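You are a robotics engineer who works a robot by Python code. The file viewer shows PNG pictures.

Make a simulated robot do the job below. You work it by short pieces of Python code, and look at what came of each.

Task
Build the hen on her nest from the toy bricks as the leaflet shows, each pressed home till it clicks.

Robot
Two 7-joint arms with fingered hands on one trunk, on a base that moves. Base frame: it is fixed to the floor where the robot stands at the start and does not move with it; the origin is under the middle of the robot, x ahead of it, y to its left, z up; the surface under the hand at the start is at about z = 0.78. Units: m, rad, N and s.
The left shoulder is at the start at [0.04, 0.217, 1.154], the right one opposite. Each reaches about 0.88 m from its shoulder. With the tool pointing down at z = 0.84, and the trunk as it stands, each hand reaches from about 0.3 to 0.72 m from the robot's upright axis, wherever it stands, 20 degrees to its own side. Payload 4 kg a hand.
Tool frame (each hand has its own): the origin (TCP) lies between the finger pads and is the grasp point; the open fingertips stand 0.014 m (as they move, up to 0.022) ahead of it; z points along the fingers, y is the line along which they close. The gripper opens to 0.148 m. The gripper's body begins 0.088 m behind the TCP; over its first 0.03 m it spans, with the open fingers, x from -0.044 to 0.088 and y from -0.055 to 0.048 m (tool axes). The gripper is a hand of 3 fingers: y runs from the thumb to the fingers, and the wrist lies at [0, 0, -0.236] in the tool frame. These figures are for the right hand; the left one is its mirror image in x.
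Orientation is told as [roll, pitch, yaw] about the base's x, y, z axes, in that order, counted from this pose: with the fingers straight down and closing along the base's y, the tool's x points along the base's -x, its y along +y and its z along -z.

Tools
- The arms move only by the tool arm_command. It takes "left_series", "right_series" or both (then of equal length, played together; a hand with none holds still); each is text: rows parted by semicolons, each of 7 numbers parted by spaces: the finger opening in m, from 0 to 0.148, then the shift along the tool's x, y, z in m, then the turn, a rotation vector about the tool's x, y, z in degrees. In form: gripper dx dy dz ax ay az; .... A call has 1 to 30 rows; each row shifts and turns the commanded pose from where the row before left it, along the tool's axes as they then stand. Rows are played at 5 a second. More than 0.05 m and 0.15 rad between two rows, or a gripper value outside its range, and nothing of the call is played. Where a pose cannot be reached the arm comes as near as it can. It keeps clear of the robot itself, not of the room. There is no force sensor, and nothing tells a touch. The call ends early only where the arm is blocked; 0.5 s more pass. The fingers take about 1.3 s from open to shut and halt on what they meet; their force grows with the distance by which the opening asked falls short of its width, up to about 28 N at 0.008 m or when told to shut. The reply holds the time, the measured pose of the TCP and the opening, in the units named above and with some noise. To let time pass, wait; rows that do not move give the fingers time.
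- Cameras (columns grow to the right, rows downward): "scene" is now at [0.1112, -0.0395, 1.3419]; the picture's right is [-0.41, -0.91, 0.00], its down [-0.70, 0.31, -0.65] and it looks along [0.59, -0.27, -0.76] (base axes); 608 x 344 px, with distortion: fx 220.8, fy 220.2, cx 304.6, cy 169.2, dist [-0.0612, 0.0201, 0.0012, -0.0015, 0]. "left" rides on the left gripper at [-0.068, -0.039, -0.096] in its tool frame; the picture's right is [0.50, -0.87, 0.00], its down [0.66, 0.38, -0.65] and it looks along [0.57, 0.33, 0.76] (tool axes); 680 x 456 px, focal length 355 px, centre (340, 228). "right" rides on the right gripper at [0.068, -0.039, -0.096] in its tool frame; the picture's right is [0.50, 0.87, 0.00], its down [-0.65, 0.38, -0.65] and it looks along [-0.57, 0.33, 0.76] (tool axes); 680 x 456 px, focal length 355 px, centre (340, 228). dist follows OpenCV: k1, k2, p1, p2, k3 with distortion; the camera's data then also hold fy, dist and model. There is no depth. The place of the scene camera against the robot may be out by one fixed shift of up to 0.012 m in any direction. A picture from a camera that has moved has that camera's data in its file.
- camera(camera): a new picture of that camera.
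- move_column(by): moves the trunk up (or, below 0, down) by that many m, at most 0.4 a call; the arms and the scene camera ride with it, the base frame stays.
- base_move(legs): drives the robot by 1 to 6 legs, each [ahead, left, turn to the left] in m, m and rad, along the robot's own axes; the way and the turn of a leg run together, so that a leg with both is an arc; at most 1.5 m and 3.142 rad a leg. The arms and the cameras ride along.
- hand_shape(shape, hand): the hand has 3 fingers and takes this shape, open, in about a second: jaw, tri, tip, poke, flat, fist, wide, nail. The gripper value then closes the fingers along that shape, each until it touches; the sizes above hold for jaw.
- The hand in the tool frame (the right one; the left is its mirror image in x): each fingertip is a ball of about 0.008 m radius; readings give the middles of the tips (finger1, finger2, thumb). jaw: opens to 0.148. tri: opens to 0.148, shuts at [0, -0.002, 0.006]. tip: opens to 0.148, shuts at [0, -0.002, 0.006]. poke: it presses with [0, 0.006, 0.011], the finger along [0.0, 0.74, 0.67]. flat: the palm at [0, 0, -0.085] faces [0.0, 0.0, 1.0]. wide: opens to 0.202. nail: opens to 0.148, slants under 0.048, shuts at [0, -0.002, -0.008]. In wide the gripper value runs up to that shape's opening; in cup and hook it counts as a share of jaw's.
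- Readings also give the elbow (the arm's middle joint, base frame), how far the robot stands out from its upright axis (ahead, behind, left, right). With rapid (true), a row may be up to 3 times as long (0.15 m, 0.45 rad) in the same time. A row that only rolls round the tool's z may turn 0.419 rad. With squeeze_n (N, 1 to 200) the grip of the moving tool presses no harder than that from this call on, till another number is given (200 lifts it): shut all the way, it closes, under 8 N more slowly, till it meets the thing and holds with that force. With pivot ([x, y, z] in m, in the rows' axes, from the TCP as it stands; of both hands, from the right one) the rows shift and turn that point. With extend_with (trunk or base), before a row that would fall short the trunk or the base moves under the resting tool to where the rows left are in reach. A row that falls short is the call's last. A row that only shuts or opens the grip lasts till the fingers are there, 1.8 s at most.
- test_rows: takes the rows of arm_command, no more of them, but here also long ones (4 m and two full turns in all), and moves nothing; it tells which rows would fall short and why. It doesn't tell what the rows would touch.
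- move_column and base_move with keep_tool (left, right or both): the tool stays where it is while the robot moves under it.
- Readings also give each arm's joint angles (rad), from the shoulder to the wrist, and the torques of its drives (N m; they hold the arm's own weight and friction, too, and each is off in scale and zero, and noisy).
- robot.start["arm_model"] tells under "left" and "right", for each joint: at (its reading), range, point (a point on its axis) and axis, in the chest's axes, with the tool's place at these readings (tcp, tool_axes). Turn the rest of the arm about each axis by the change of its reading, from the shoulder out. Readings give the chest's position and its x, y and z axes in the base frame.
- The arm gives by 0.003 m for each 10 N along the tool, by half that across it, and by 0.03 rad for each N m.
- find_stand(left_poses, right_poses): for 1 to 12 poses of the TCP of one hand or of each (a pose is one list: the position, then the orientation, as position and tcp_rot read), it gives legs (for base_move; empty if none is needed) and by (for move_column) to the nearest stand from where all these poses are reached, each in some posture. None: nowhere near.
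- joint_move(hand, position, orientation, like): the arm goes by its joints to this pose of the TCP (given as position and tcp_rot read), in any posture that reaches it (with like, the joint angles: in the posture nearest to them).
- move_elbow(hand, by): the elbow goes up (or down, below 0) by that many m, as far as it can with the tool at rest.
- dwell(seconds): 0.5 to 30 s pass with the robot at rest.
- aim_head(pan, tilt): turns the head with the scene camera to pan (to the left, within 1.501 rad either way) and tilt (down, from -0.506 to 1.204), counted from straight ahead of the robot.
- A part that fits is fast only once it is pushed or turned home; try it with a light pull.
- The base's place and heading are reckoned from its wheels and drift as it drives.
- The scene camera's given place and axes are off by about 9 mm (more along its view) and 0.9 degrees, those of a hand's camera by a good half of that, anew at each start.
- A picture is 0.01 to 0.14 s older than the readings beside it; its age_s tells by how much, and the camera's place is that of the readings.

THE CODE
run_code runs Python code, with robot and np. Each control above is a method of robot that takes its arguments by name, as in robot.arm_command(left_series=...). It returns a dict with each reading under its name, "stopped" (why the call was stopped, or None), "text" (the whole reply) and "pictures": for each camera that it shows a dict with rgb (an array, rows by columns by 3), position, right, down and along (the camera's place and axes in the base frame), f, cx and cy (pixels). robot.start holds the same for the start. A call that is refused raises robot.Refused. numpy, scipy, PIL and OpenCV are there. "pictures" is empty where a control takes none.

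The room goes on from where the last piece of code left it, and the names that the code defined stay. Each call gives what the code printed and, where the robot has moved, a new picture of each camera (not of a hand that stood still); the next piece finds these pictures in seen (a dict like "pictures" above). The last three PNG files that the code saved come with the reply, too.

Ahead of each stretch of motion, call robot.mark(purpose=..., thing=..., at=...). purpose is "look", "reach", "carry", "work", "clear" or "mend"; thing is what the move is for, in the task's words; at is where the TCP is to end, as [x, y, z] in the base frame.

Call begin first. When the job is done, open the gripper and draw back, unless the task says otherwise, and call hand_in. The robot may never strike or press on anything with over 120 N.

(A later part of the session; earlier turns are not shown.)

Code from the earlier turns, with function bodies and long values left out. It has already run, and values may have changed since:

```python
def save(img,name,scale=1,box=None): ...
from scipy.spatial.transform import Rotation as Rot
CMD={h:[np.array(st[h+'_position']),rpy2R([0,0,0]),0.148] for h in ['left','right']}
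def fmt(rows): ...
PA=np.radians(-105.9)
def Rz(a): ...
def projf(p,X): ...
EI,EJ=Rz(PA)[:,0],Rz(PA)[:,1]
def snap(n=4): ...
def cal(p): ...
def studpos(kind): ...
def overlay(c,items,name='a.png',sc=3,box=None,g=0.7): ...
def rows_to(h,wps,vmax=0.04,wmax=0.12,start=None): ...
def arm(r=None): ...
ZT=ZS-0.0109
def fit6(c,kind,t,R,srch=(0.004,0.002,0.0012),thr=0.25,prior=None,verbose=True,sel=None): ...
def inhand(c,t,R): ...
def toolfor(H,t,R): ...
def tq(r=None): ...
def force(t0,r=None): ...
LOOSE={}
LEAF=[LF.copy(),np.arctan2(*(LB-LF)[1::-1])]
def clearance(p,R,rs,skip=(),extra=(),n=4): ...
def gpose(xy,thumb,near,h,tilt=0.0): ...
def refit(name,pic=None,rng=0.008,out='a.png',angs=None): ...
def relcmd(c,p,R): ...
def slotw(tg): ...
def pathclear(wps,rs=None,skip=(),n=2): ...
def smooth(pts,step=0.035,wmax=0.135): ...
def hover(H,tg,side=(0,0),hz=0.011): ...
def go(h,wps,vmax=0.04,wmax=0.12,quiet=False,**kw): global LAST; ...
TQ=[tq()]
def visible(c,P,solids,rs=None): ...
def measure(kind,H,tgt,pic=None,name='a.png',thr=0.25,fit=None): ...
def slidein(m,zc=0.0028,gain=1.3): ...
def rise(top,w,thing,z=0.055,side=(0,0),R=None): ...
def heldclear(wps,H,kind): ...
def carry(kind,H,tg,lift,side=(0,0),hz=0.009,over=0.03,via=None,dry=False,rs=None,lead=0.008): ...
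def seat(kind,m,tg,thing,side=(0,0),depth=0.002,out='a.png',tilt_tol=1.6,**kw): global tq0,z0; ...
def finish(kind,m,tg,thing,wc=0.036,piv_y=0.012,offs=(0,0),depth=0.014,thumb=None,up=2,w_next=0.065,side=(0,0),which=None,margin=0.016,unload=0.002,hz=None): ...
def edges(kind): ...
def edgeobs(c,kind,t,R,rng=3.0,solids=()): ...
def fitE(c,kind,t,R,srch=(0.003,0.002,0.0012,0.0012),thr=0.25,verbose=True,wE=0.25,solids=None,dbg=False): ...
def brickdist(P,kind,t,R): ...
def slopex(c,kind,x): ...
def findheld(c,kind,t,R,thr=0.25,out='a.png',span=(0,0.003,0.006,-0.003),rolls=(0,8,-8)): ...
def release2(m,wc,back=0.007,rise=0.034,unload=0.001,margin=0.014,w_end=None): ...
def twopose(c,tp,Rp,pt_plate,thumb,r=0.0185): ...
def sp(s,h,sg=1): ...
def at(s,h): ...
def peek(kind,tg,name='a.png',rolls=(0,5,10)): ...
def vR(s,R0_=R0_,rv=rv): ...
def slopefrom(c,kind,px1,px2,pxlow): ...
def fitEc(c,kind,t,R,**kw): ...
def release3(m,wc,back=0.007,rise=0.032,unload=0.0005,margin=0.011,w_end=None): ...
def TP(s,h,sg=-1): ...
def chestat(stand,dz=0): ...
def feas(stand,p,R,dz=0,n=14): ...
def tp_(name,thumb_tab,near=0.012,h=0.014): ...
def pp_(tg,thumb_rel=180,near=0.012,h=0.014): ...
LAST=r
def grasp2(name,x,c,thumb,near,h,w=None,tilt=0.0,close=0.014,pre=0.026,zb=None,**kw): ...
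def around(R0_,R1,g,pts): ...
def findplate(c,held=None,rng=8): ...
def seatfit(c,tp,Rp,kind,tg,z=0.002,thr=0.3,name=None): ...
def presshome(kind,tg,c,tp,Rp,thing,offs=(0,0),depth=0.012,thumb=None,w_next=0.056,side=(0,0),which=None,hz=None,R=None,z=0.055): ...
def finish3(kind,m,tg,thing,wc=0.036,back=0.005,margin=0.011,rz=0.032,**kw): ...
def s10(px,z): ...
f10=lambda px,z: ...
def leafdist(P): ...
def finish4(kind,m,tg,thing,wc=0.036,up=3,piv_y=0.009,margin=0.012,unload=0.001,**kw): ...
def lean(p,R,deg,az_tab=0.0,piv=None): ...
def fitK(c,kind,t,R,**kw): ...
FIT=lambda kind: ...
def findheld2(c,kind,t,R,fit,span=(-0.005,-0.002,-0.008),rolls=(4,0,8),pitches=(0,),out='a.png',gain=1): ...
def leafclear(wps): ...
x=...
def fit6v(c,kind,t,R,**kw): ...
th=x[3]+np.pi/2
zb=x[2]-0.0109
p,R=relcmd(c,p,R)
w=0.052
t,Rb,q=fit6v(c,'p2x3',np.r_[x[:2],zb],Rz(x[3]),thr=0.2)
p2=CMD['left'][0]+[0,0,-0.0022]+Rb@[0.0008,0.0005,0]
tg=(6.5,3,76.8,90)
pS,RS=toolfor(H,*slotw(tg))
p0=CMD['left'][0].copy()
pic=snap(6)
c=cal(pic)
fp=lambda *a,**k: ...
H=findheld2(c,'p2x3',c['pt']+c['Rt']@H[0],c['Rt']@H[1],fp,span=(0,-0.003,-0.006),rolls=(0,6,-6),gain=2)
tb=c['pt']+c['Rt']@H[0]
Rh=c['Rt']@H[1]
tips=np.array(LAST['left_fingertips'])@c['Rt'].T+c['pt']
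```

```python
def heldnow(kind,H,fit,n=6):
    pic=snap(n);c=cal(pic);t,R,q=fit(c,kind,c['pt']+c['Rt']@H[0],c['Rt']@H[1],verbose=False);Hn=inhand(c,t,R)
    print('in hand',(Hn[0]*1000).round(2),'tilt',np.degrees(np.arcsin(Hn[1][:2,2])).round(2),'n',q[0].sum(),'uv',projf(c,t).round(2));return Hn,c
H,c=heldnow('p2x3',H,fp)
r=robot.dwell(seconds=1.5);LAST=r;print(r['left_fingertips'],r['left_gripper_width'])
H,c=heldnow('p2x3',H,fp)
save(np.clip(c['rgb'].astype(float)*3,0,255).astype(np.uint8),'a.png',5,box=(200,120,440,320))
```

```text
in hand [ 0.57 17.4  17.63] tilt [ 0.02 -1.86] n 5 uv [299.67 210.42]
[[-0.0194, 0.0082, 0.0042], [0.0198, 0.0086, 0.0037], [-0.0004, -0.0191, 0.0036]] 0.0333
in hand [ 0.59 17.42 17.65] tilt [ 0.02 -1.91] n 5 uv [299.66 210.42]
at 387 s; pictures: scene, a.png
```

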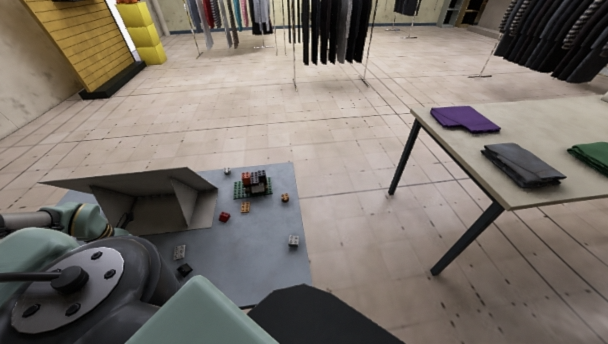

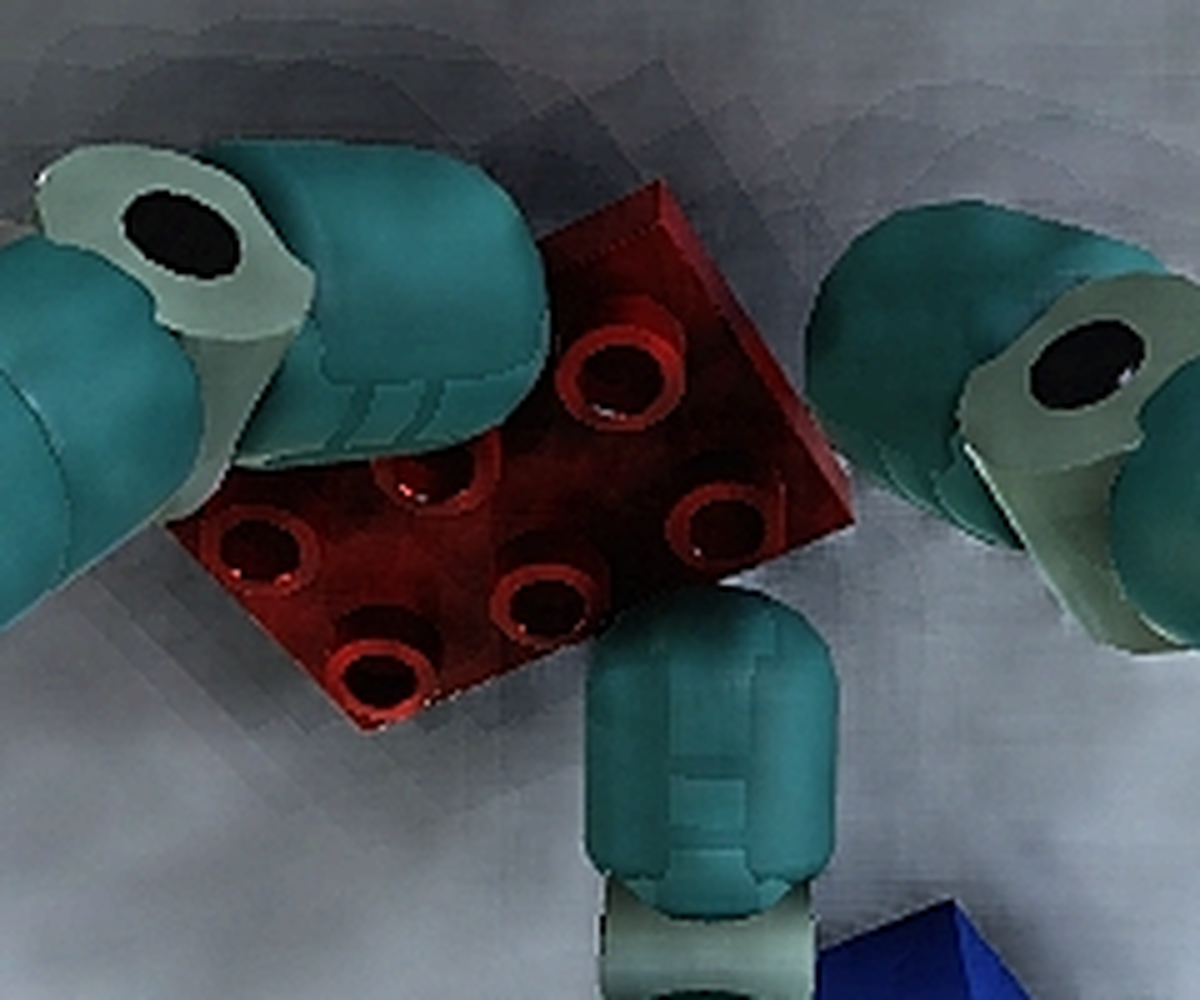

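```python
LOOSE.pop('redp')
pS,RS=toolfor(H,*slotw(tg));p0,R0_,g_=CMD['left'];pt,Rt=hover(H,tg,(0,0),0.009)
via=around(R0_,RS,g_,[(0.31,-0.17,0.83,0.1),(0.31,-0.05,0.845,0.3),(0.22,0.115,0.885,0.7)])
wps=smooth(via+[(np.r_[pt[:2]+EJ[:2]*0.02,pt[2]+0.016],Rt,g_),(pt+[0,0,0.008],Rt,g_),(pt,Rt,g_)],step=0.03)
print(len(wps),pathclear(wps,[0.022,0.022,0.019]),heldclear(wps[:-1],H,'p2x3'),leafclear(wps),clearance(pS,RS,[0.022,0.022,0.019]))
tx=robot.test_rows(left_series=fmt(rows_to('left',wps)[0]))['text'].split('\n')[0];print(tx)
if tx.startswith('every') and leafclear(wps)>20 and heldclear(wps[:-2],H,'p2x3')[0]>6:
    go('left',wps);arm();m=measure('p2x3',H,tg,fit=fp)
```

```text
21 [(9.2, "('2x2', (6, 3, 57.6, 180))", 'f2', 20), (16.5, "('2x2', (6, 3, 57.6, 180))", 'f2', 19)] (np.float64(12.3), '(6, 3, 57.6, 180)', 19) 50.0 [(1.8, "('2x2', (6, 3, 57.6, 180))", 'f2'), (14.8, "('2x2', (2, 3, 57.6, 180))", 'th'), (18.8, "('2x2', (6, 3, 38.4, 0))", 'f2'), (18.9, "('2x4', (4, 3, 38.4, 180))", 'th')]
every row is in reach
t 394.3 stop None pos [ 0.5021 -0.0757  0.8899] err mm [ 1.4  2.2 -0.1] rot err deg [-0.24  0.26  0.16] w 0.0333
  q [1.396, 1.107, -1.827, 0.981, -1.768, 1.375, -1.3] elbow [0.681, -0.2738, 1.2273] tips [[-0.0194, 0.0082, 0.0042], [0.0198, 0.0086, 0.0037], [-0.0004, -0.0191, 0.0036]]
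OFF mm [-2.73 -1.04  8.87] deg [-0.32  0.86 -0.08] | n (5, 0.16) in hand [ 0.6 17.5 18.2] | base [0.6 0.4] -0.2 [ 0.01 -0.06  0.07]
at 396 s; pictures: scene, left, a.png
```

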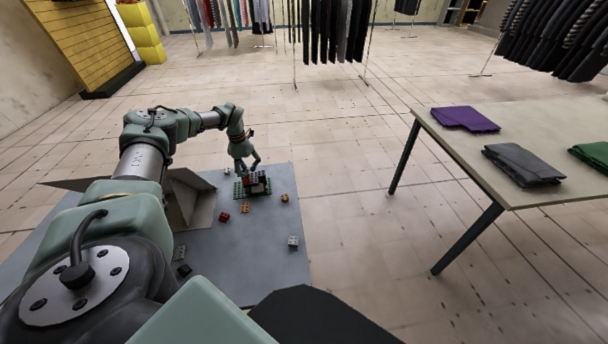

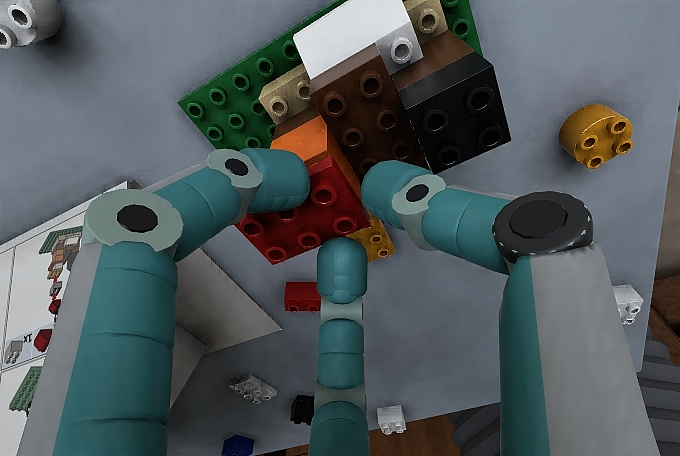

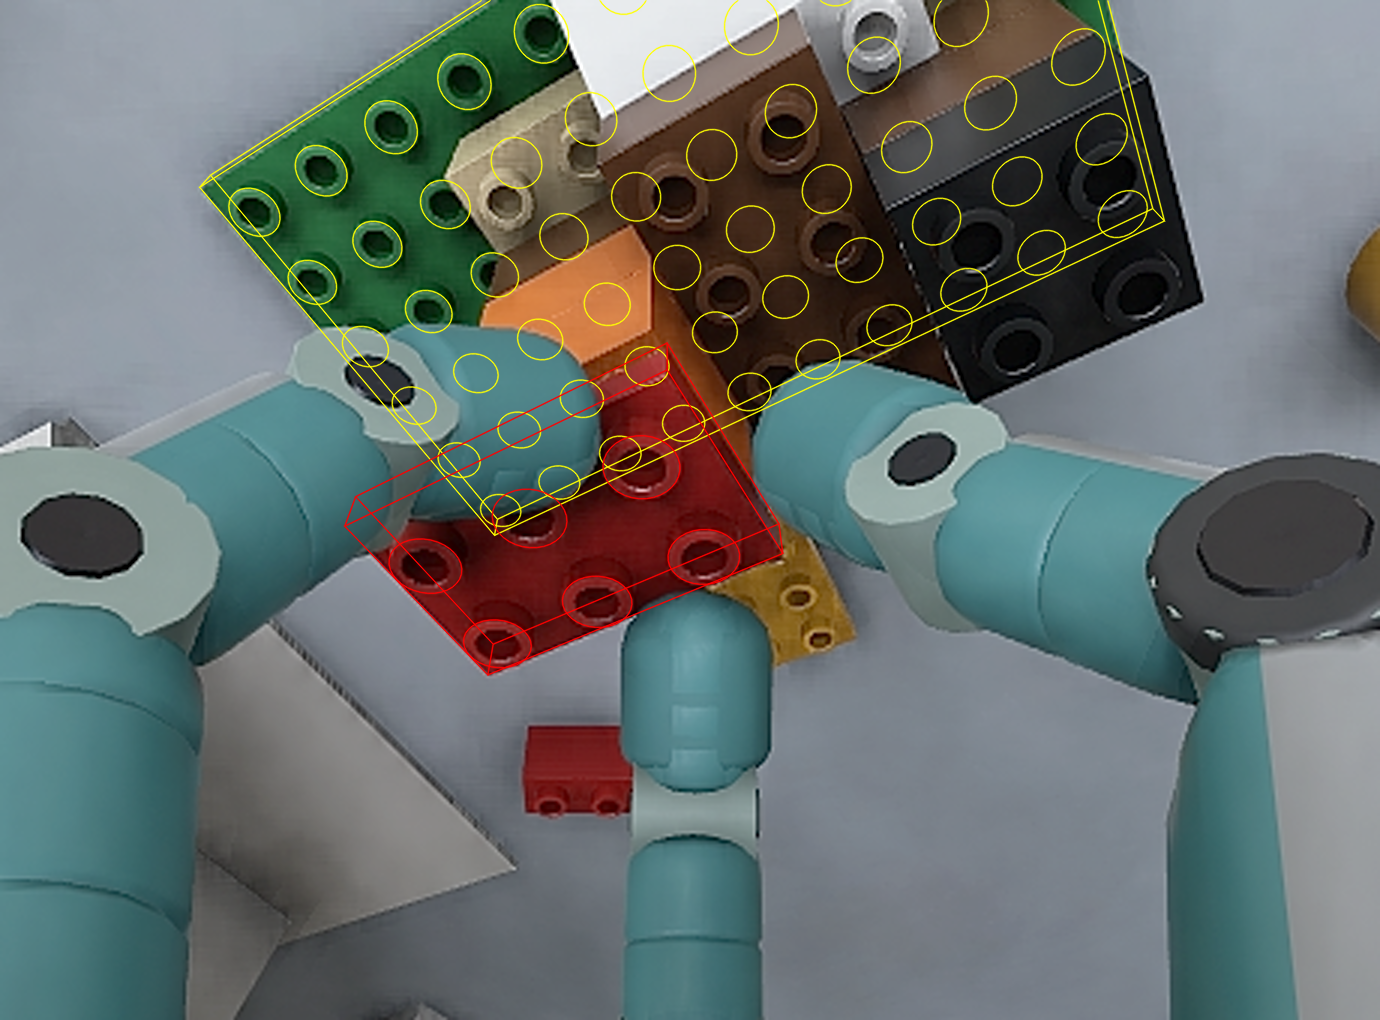

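```python
m,ok=seat('p2x3',m,tg,'red plate',depth=0.002,fit=fp);print(ok)
```

```text
OFF mm [-0.53 -0.41  5.38] deg [ 0.09  0.27 -0.09] | n (5, 0.14) in hand [ 0.6 17.5 18.2] | base [0.6 0.9] 0.6 [-0.01 -0.07  0.04]
  F [ 8.3 -4.6  4.2]
OFF mm [0.21 0.07 3.04] deg [0.36 1.   0.01] | n (5, 0.05) in hand [ 0.1 16.5 17.7] | base [1.3 0.8] -0.1 [-0.03 -0.13 -0.02]
t 404.9 stop None pos [ 0.5028 -0.0809  0.8799] err mm [1.6 0.4 0.8] rot err deg [-0.05  0.29  0.08] w 0.0339
  F [ 4.3 -1.3 -5.5] [ 8.52  1.36  2.99 -0.04  0.12  0.05 -0.08] [[-0.0202, 0.0077, 0.0042], [0.0188, 0.0081, 0.003], [-0.0004, -0.0191, 0.0036]]
OFF mm [ 0.1  -0.02  2.73] deg [ 0.36  0.45 -0.05] | n (5, 0.13) in hand [-0.4 16.2 15.8] | base [1.2 0.4] 0.4 [-0.01 -0.04 -0.02]
True
at 406 s; pictures: scene, left, a.png
```

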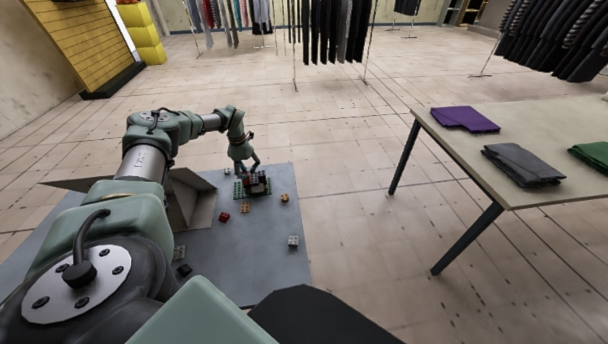

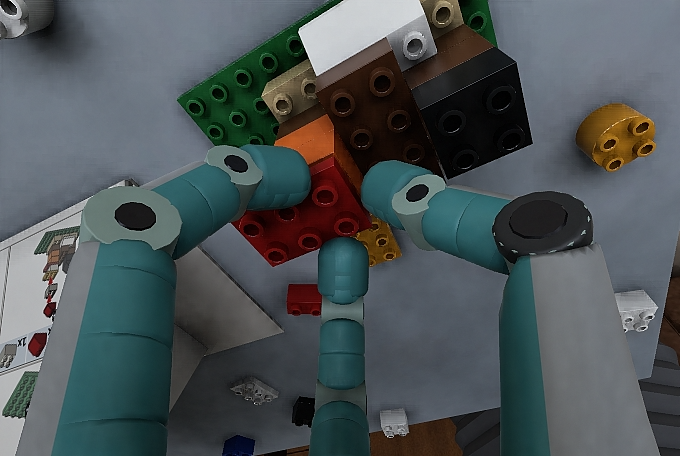

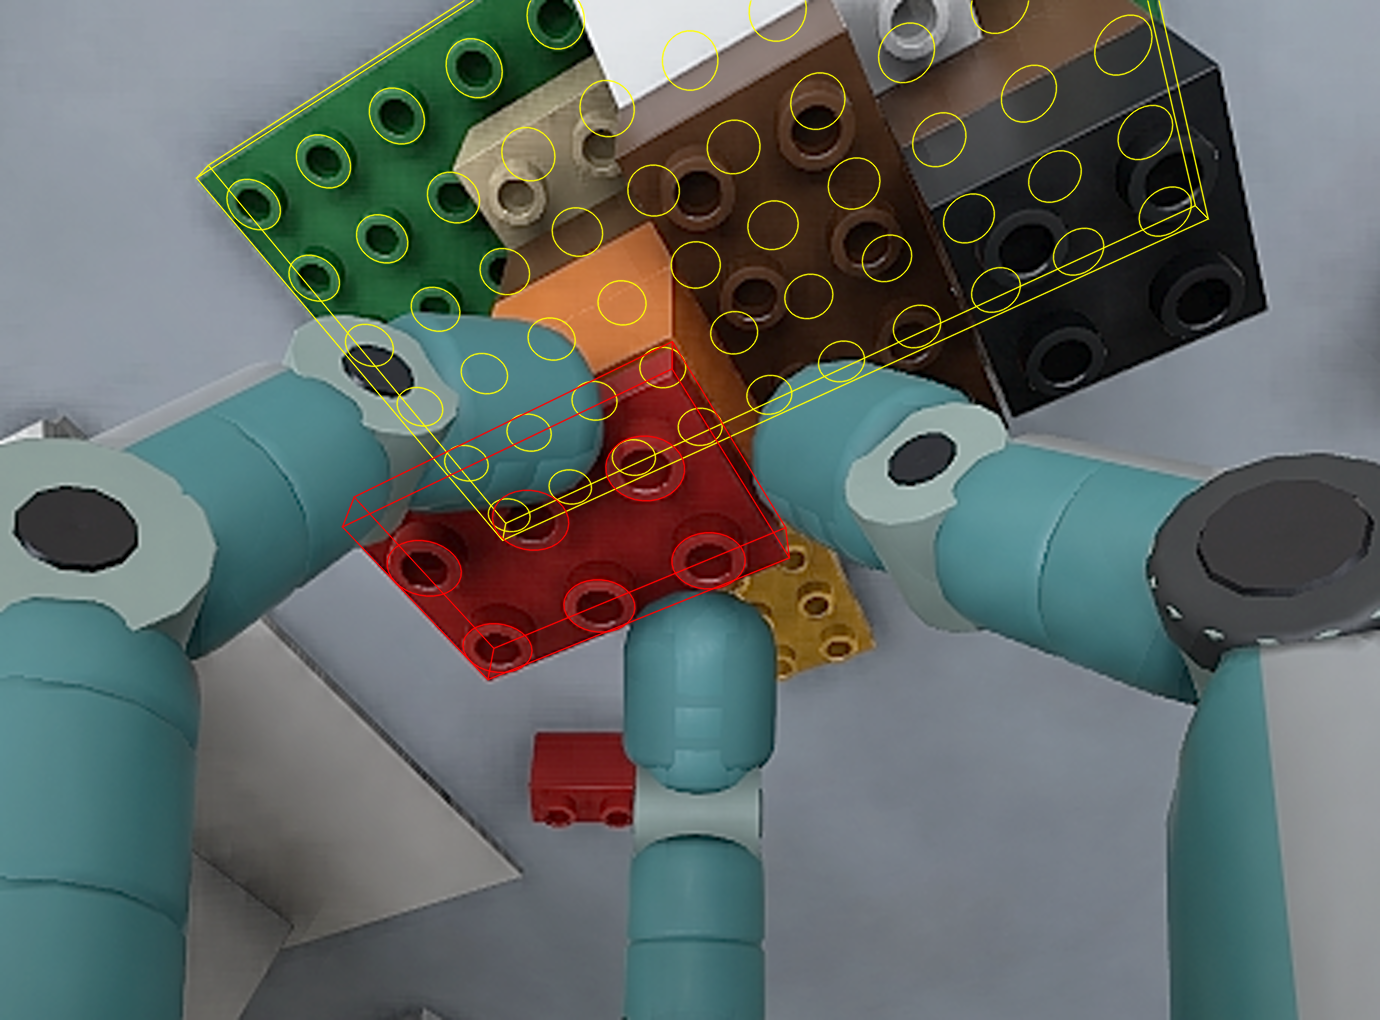

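```python
c,tp,Rp,o=finish3('p2x3',m,tg,'red plate',back=0.002,rz=0.027,thumb=PA+np.pi,which=[12,11],z=0.05,depth=0.013,offs=(-0.0095,0))
```

```text
t 409.1 stop None pos [ 0.5029 -0.0787  0.9088] err mm [ 1.8  1.1 -0.6] rot err deg [-0.15  0.37  0.19] w 0.0432
  q [1.447, 1.124, -1.84, 1.012, -1.806, 1.433, -1.3] elbow [0.6809, -0.2811, 1.2402] tips [[-0.0245, 0.0135, 0.0059], [0.0249, 0.0156, 0.0058], [0.0001, -0.0289, 0.0058]]
structure n 26 plate frame mm [1.13 0.22 0.21] rpy [-0.05  0.02  0.09]
  p2x3 (6.5, 3, 76.8, 90) n 5 px 0.1 off [0.2  0.   2.51] deg [ 0.26  0.3  -0.11]
  seatfit p2x3 (6.5, 3, 76.8, 90) n 4 z 2.69 tilt [0.9 0.8] px [0.13 0.11 0.11 0.16]
t 412.1 stop None pos [ 0.5008 -0.0855  0.8866] err mm [ 1.   1.2 11.1] rot err deg [0.26 0.28 0.33] w 0.0003
  F [  2.7   1.1 -20.4] [[-0.0052, 0.0035, 0.0059], [0.0048, 0.0031, 0.0052], [0.0002, -0.0045, 0.0034]]
  q [1.491, 1.147, -1.85, 1.047, -1.85, 1.482, -1.326] elbow [0.6792, -0.2841, 1.2434] tips [[-0.0306, 0.0174, 0.006], [0.0313, 0.0179, 0.0058], [0.0003, -0.0361, 0.0055]]
structure n 27 plate frame mm [-0.78  0.67 -0.3 ] rpy [-0.03  0.06 -0.11]
  p2x3 (6.5, 3, 76.8, 90) n 6 px 0.06 off [ 0.07 -0.17  0.13] deg [-0.25  0.09 -0.09]
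  2x2 (2, 3, 57.6, 180) n 4 px 0.16 off [-0.02 -0.17  0.09] deg [-0.24  0.06  0.14]
  seatfit p2x3 (6.5, 3, 76.8, 90) n 6 z 0.08 tilt [0.4 0.5] px [0.17 0.12 0.02 0.1  0.15 0.18]
at 414 s; pictures: scene, left, a.png
```

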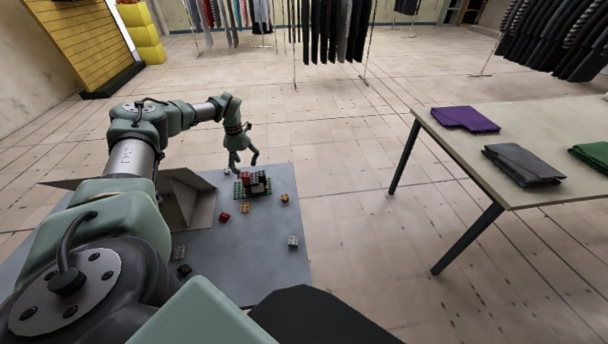

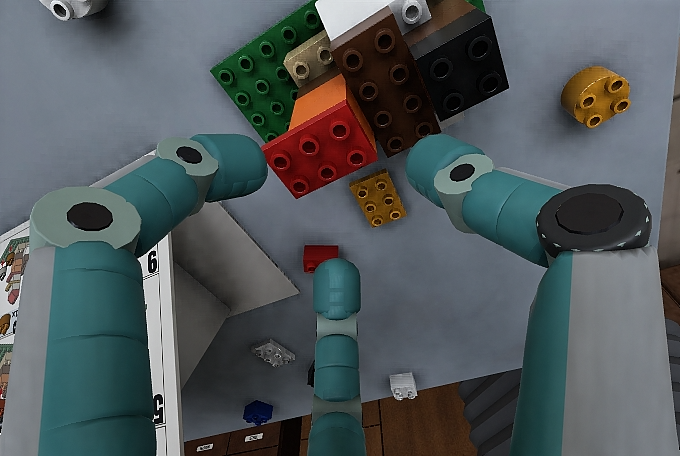

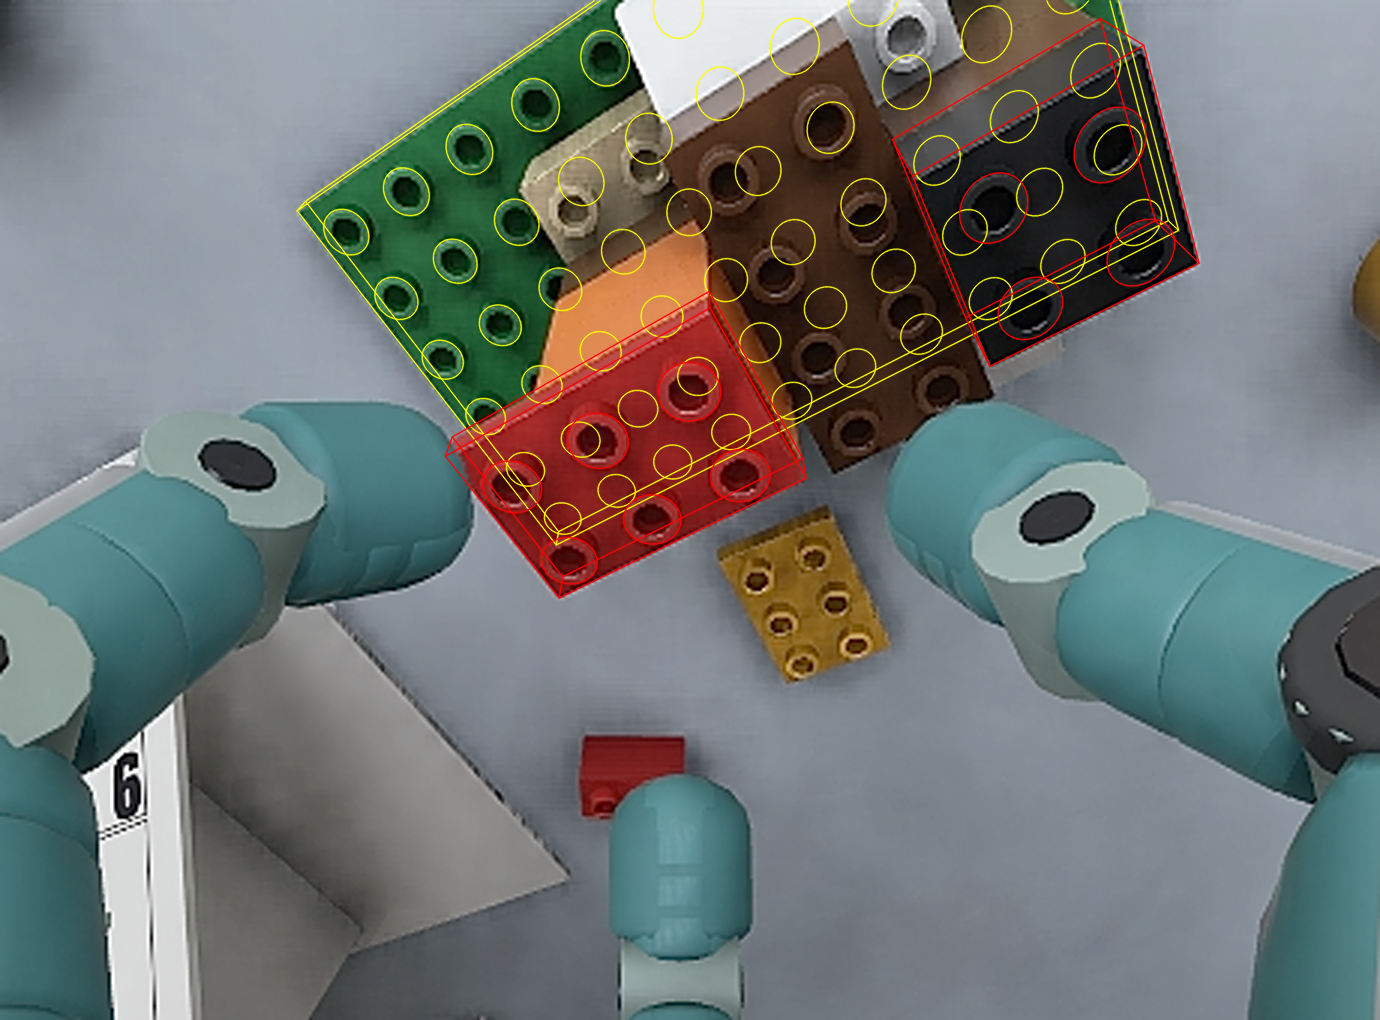

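```python
th=LOOSE['bslope'][2];print(np.degrees(th-LEAF[1]))
g=gpose(LOOSE['bslope'][1],th,0.0135,0.0145)
via=around(CMD['left'][1],g[1],0.056,[(0.24,0.125,0.905,0.5),(0.32,0.0,0.865,0.85)])
wps=smooth(via+[(g[0]+[0,0,0.033],g[1],0.056)],step=0.04);print(len(wps),pathclear(wps,n=3),leafclear(wps),clearance(*g,[0.036]*3))
tx=robot.test_rows(left_series=fmt(rows_to('left',wps+[(g[0],g[1],0.056,1)])[0]))['text'].split('\n')[0];print(tx)
if tx.startswith('every') and leafclear(wps)>20 and pathclear(wps)[0][0]>8:
    robot.mark(purpose='reach',thing='black slope',at=g[0].tolist())
    go('left',wps);arm()
    pic=snap(10);c=cal(pic)
    t,R,q=fitE(c,'s2x2',np.r_[LOOSE['bslope'][1],ZT],Rz(th),srch=(0.005,0.003,0.002,0.0012),thr=0.13);print(t,np.degrees(np.arctan2(R[1,0],R[0,0])),np.degrees(R[:2,2]),c['eq'],LOOSE['bslope'])
    cc=dict(c);cc['rgb']=np.clip(np.asarray(c['rgb'],float)*3,0,255);overlay(cc,[('s2x2',t,R,(255,0,0))],'a.png',sc=6,box=(220,100,420,280))
```

```text
135.40766374925698
14 [(21.6, 'bslope', 'f1', 13), (35.4, "('p2x3', (6.5, 3, 76.8, 90))", 'f1', 0), (38.0, 'whitep', 'f1', 13)] 55.4 [(6.4, 'bslope', 'f2'), (17.4, 'whitep', 'f1'), (46.0, 'white3', 'f2'), (56.9, 'leaflet', 'cam')]
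every row is in reach
t 417.8 stop None pos [ 0.7411 -0.3597  0.8321] err mm [ 2.3  1.4 -1. ] rot err deg [-0.13  0.26  0.19] w 0.0559
  q [1.388, 1.937, -2.257, 2.149, -2.342, 0.983, 0.101] elbow [0.7931, -0.5533, 1.2655] tips [[-0.0306, 0.0174, 0.006], [0.0313, 0.0179, 0.0058], [0.0003, -0.0361, 0.0055]]
s2x2 studs 2 [0.25 0.18] edge pts 110 med 0.14
[ 0.7454 -0.3703  0.7784] 116.43571058327227 [-0.4381 -0.1903] (95, 110) ['s2x2', array([ 0.7449, -0.3732]), np.float64(2.038090686541407)]
at 418 s; pictures: scene, left, a.png
```

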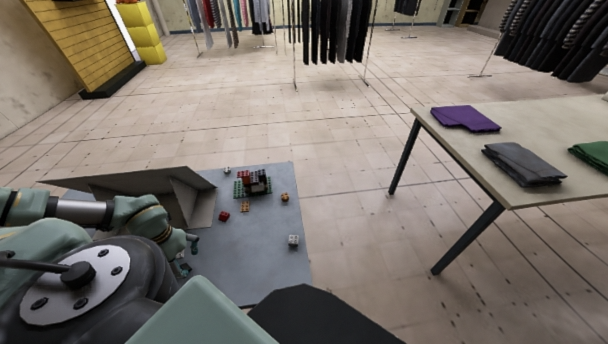

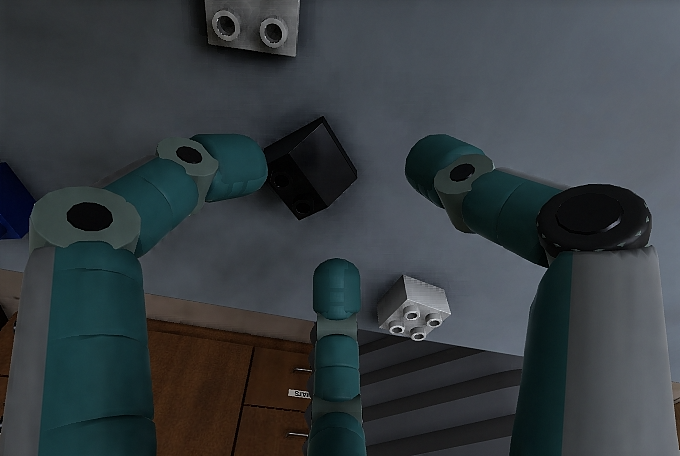

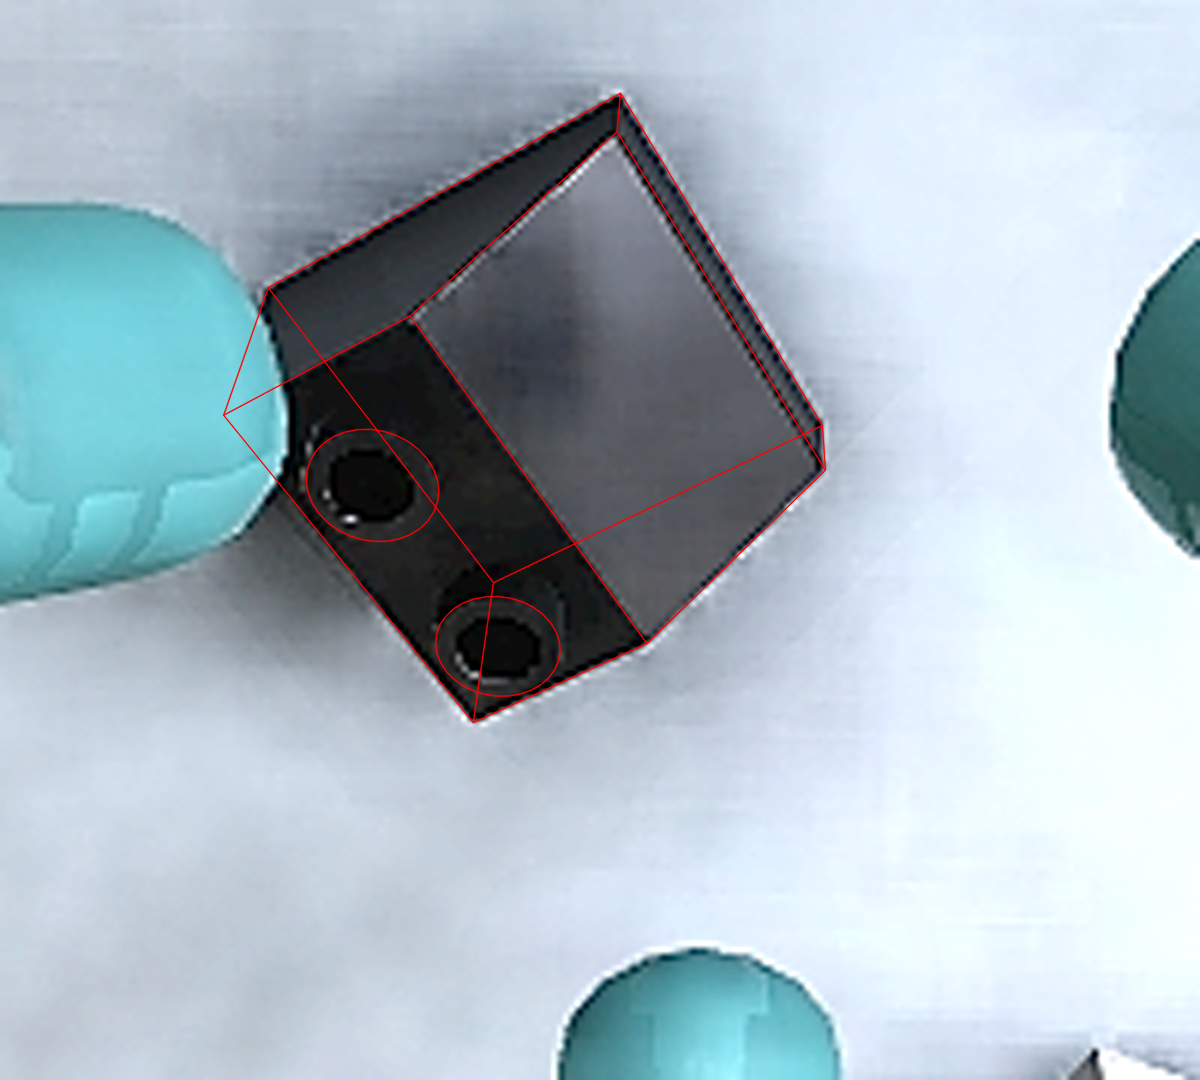

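```python
a_=np.arctan2(R[1,0],R[0,0]);xs=np.array([t[0]-0.0002,t[1]+0.0002,0.7792+0.0237,a_])
y,_,s_=refit('white3',pic,0.01,out=None)
if s_>0.3: LOOSE['white3'][1]=y[:2].copy();LOOSE['white3'][2]=y[3]
pic,c,t,R=grasp2('bslope',xs,c,a_,0.0102,0.014,close=0.021,pre=0.03,squeeze_n=9)
fK=lambda *a,**k:fitE(*a,**{**k,'thr':0.13})
pic=snap(10);c=cal(pic)
H=findheld2(c,'s2x2',t,R,fK,gain=3)
def tipsin(H): print('tips in brick frame',((np.array(LAST['left_fingertips'])-H[0])@H[1]*1000).round(1).tolist())
tipsin(H)
```

```text
fit [ 0.8472 -0.3164  0.8039] 60.34 n [4] rms px 0.07
white3 score 0.59 moved mm [-0.6  1. ] deg 0.1 dz 0.6
t 424.0 stop None pos [ 0.7397 -0.3624  0.8001] err mm [ 0.9  1.6 -1.1] rot err deg [-0.43  0.45  0.21] w 0.0322
  q [1.351, 1.836, -2.361, 2.07, -2.372, 0.815, 0.246] elbow [0.7673, -0.5287, 1.2588] tips [[-0.022, 0.0073, 0.005], [0.0208, 0.0078, 0.0052], [0.0004, -0.0159, 0.0033]]
held: n 2 px [0.14 0.08] edges (56, 58) in hand [ 1.3  4.3 19.8] tilt [-2.3  3.7]
tips in brick frame [[-1.6, 22.7, 15.9], [-3.0, -20.0, 14.0], [21.2, -0.2, 15.2]]
at 427 s; pictures: scene, left, a.png
```

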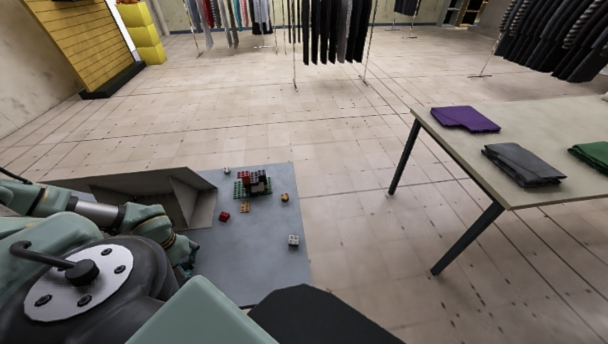

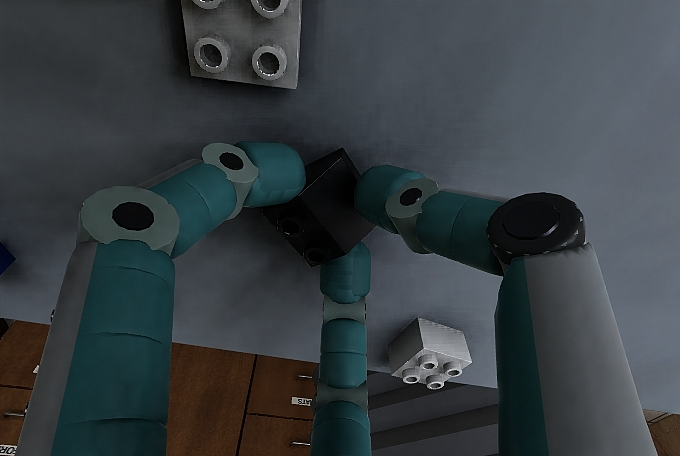

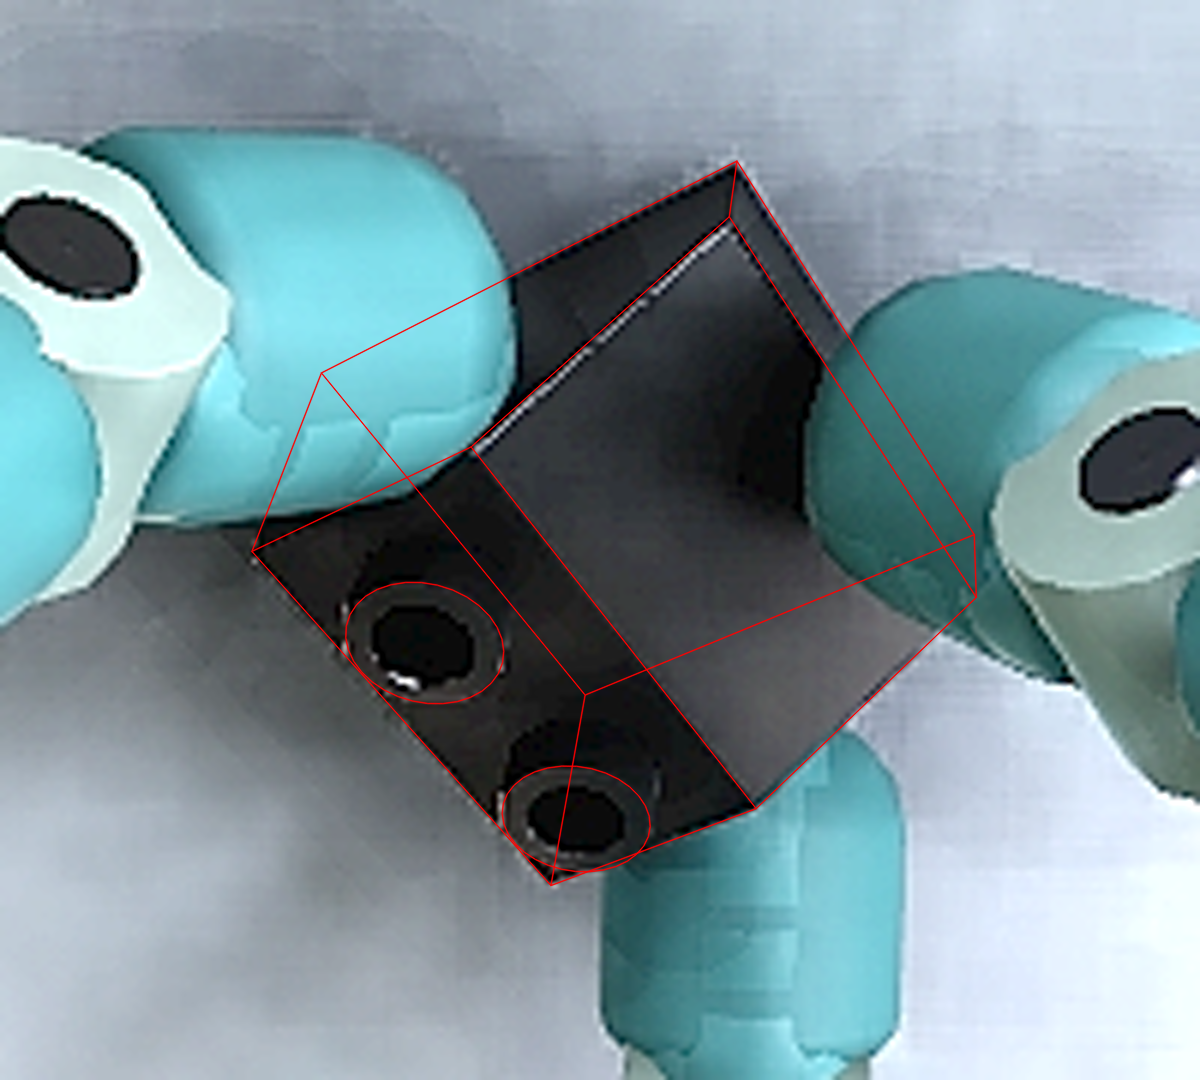

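```python
LOOSE.pop('bslope');tg=(2,3,76.8,0)
pS,RS=toolfor(H,*slotw(tg));p0,R0_,g_=CMD['left'];pt,Rt=hover(H,tg,(0,0),0.010)
print(np.degrees(Rot.from_matrix(R0_.T@RS).as_rotvec()))
via=[(p0+[0,0,0.028],R0_,g_)]+around(R0_,RS,g_,[(0.315,0.06,0.865,0.25),(0.2,0.185,0.9,0.65)])
wps=smooth(via+[(np.r_[pt[:2]+EJ[:2]*0.018,pt[2]+0.02],Rt,g_),(pt+[0,0,0.009],Rt,g_),(pt,Rt,g_)],step=0.038)
print(len(wps),pathclear(wps,[0.023,0.023,0.016]),heldclear(wps[1:-1],H,'s2x2'),leafclear(wps),clearance(pS,RS,[0.023,0.023,0.016]),clearance(pS+[0,0,0.003],RS,[0.031]*3))
tx=robot.test_rows(left_series=fmt(rows_to('left',wps)[0]))['text'].split('\n')[0];print(tx)
```

```text
[  -4.2254    3.1389 -136.2869]
21 [(11.3, "('2x2', (2, 3, 57.6, 180))", 'f2', 20), (19.8, "('2x2', (2, 3, 57.6, 180))", 'f2', 19)] (np.float64(14.3), '(2, 3, 57.6, 180)', 18) 58.7 [(2.3, "('2x2', (2, 3, 57.6, 180))", 'f2'), (13.6, "('p2x3', (6.5, 3, 76.8, 90))", 'th'), (18.1, "('2x2', (6, 3, 57.6, 180))", 'th'), (18.7, "('2x4', (4, 3, 38.4, 180))", 'th')] [(5.7, "('p2x3', (6.5, 3, 76.8, 90))", 'th'), (9.3, "('2x2', (2, 3, 57.6, 180))", 'f2'), (10.0, "('2x2', (6, 3, 57.6, 180))", 'th'), (20.8, "('2x4', (4, 3, 38.4, 180))", 'th')]
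every row is in reach
at 430 s; pictures: scene
```

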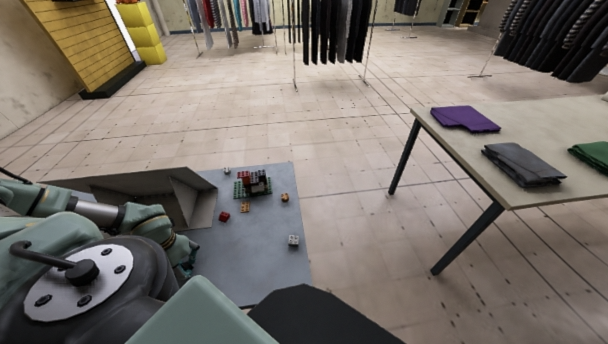

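```python
robot.mark(purpose='carry',thing='black slope',at=pS.tolist())
go('left',wps);arm();m=measure('s2x2',H,tg,pic=snap(10),fit=fK);print(m['c']['eq']);tipsin(m['H'])
c=m['c'];cc=dict(c);cc['rgb']=np.clip(np.asarray(c['rgb'],float)*2.5,0,255);overlay(cc,[('s2x2',m['tb'],m['Rb'],(255,0,0))],'b.png',sc=6,box=(220,110,420,290))
```

```text
t 434.6 stop None pos [ 0.5165 -0.0295  0.8915] err mm [-0.1  1.7 -0.8] rot err deg [-0.28  0.12 -0.12] w 0.0324
  q [1.4, 1.002, -1.815, 0.881, -1.723, 1.433, 1.761] elbow [0.6856, -0.2393, 1.2222] tips [[-0.022, 0.0073, 0.005], [0.0204, 0.0079, 0.0046], [0.0004, -0.0159, 0.0033]]
OFF mm [-1.15  1.    9.22] deg [ 0.35  0.04 -0.42] | n (2, 0.14) in hand [ 0.8  4.  19.3] | base [ 0.4 -1. ] 0.3 [ 0.15  0.07 -0.08]
(57, 61)
tips in brick frame [[-2.1, 22.4, 15.2], [-3.4, -20.0, 14.3], [20.8, -0.4, 14.9]]
at 438 s; pictures: scene, left, a.png, b.png
```

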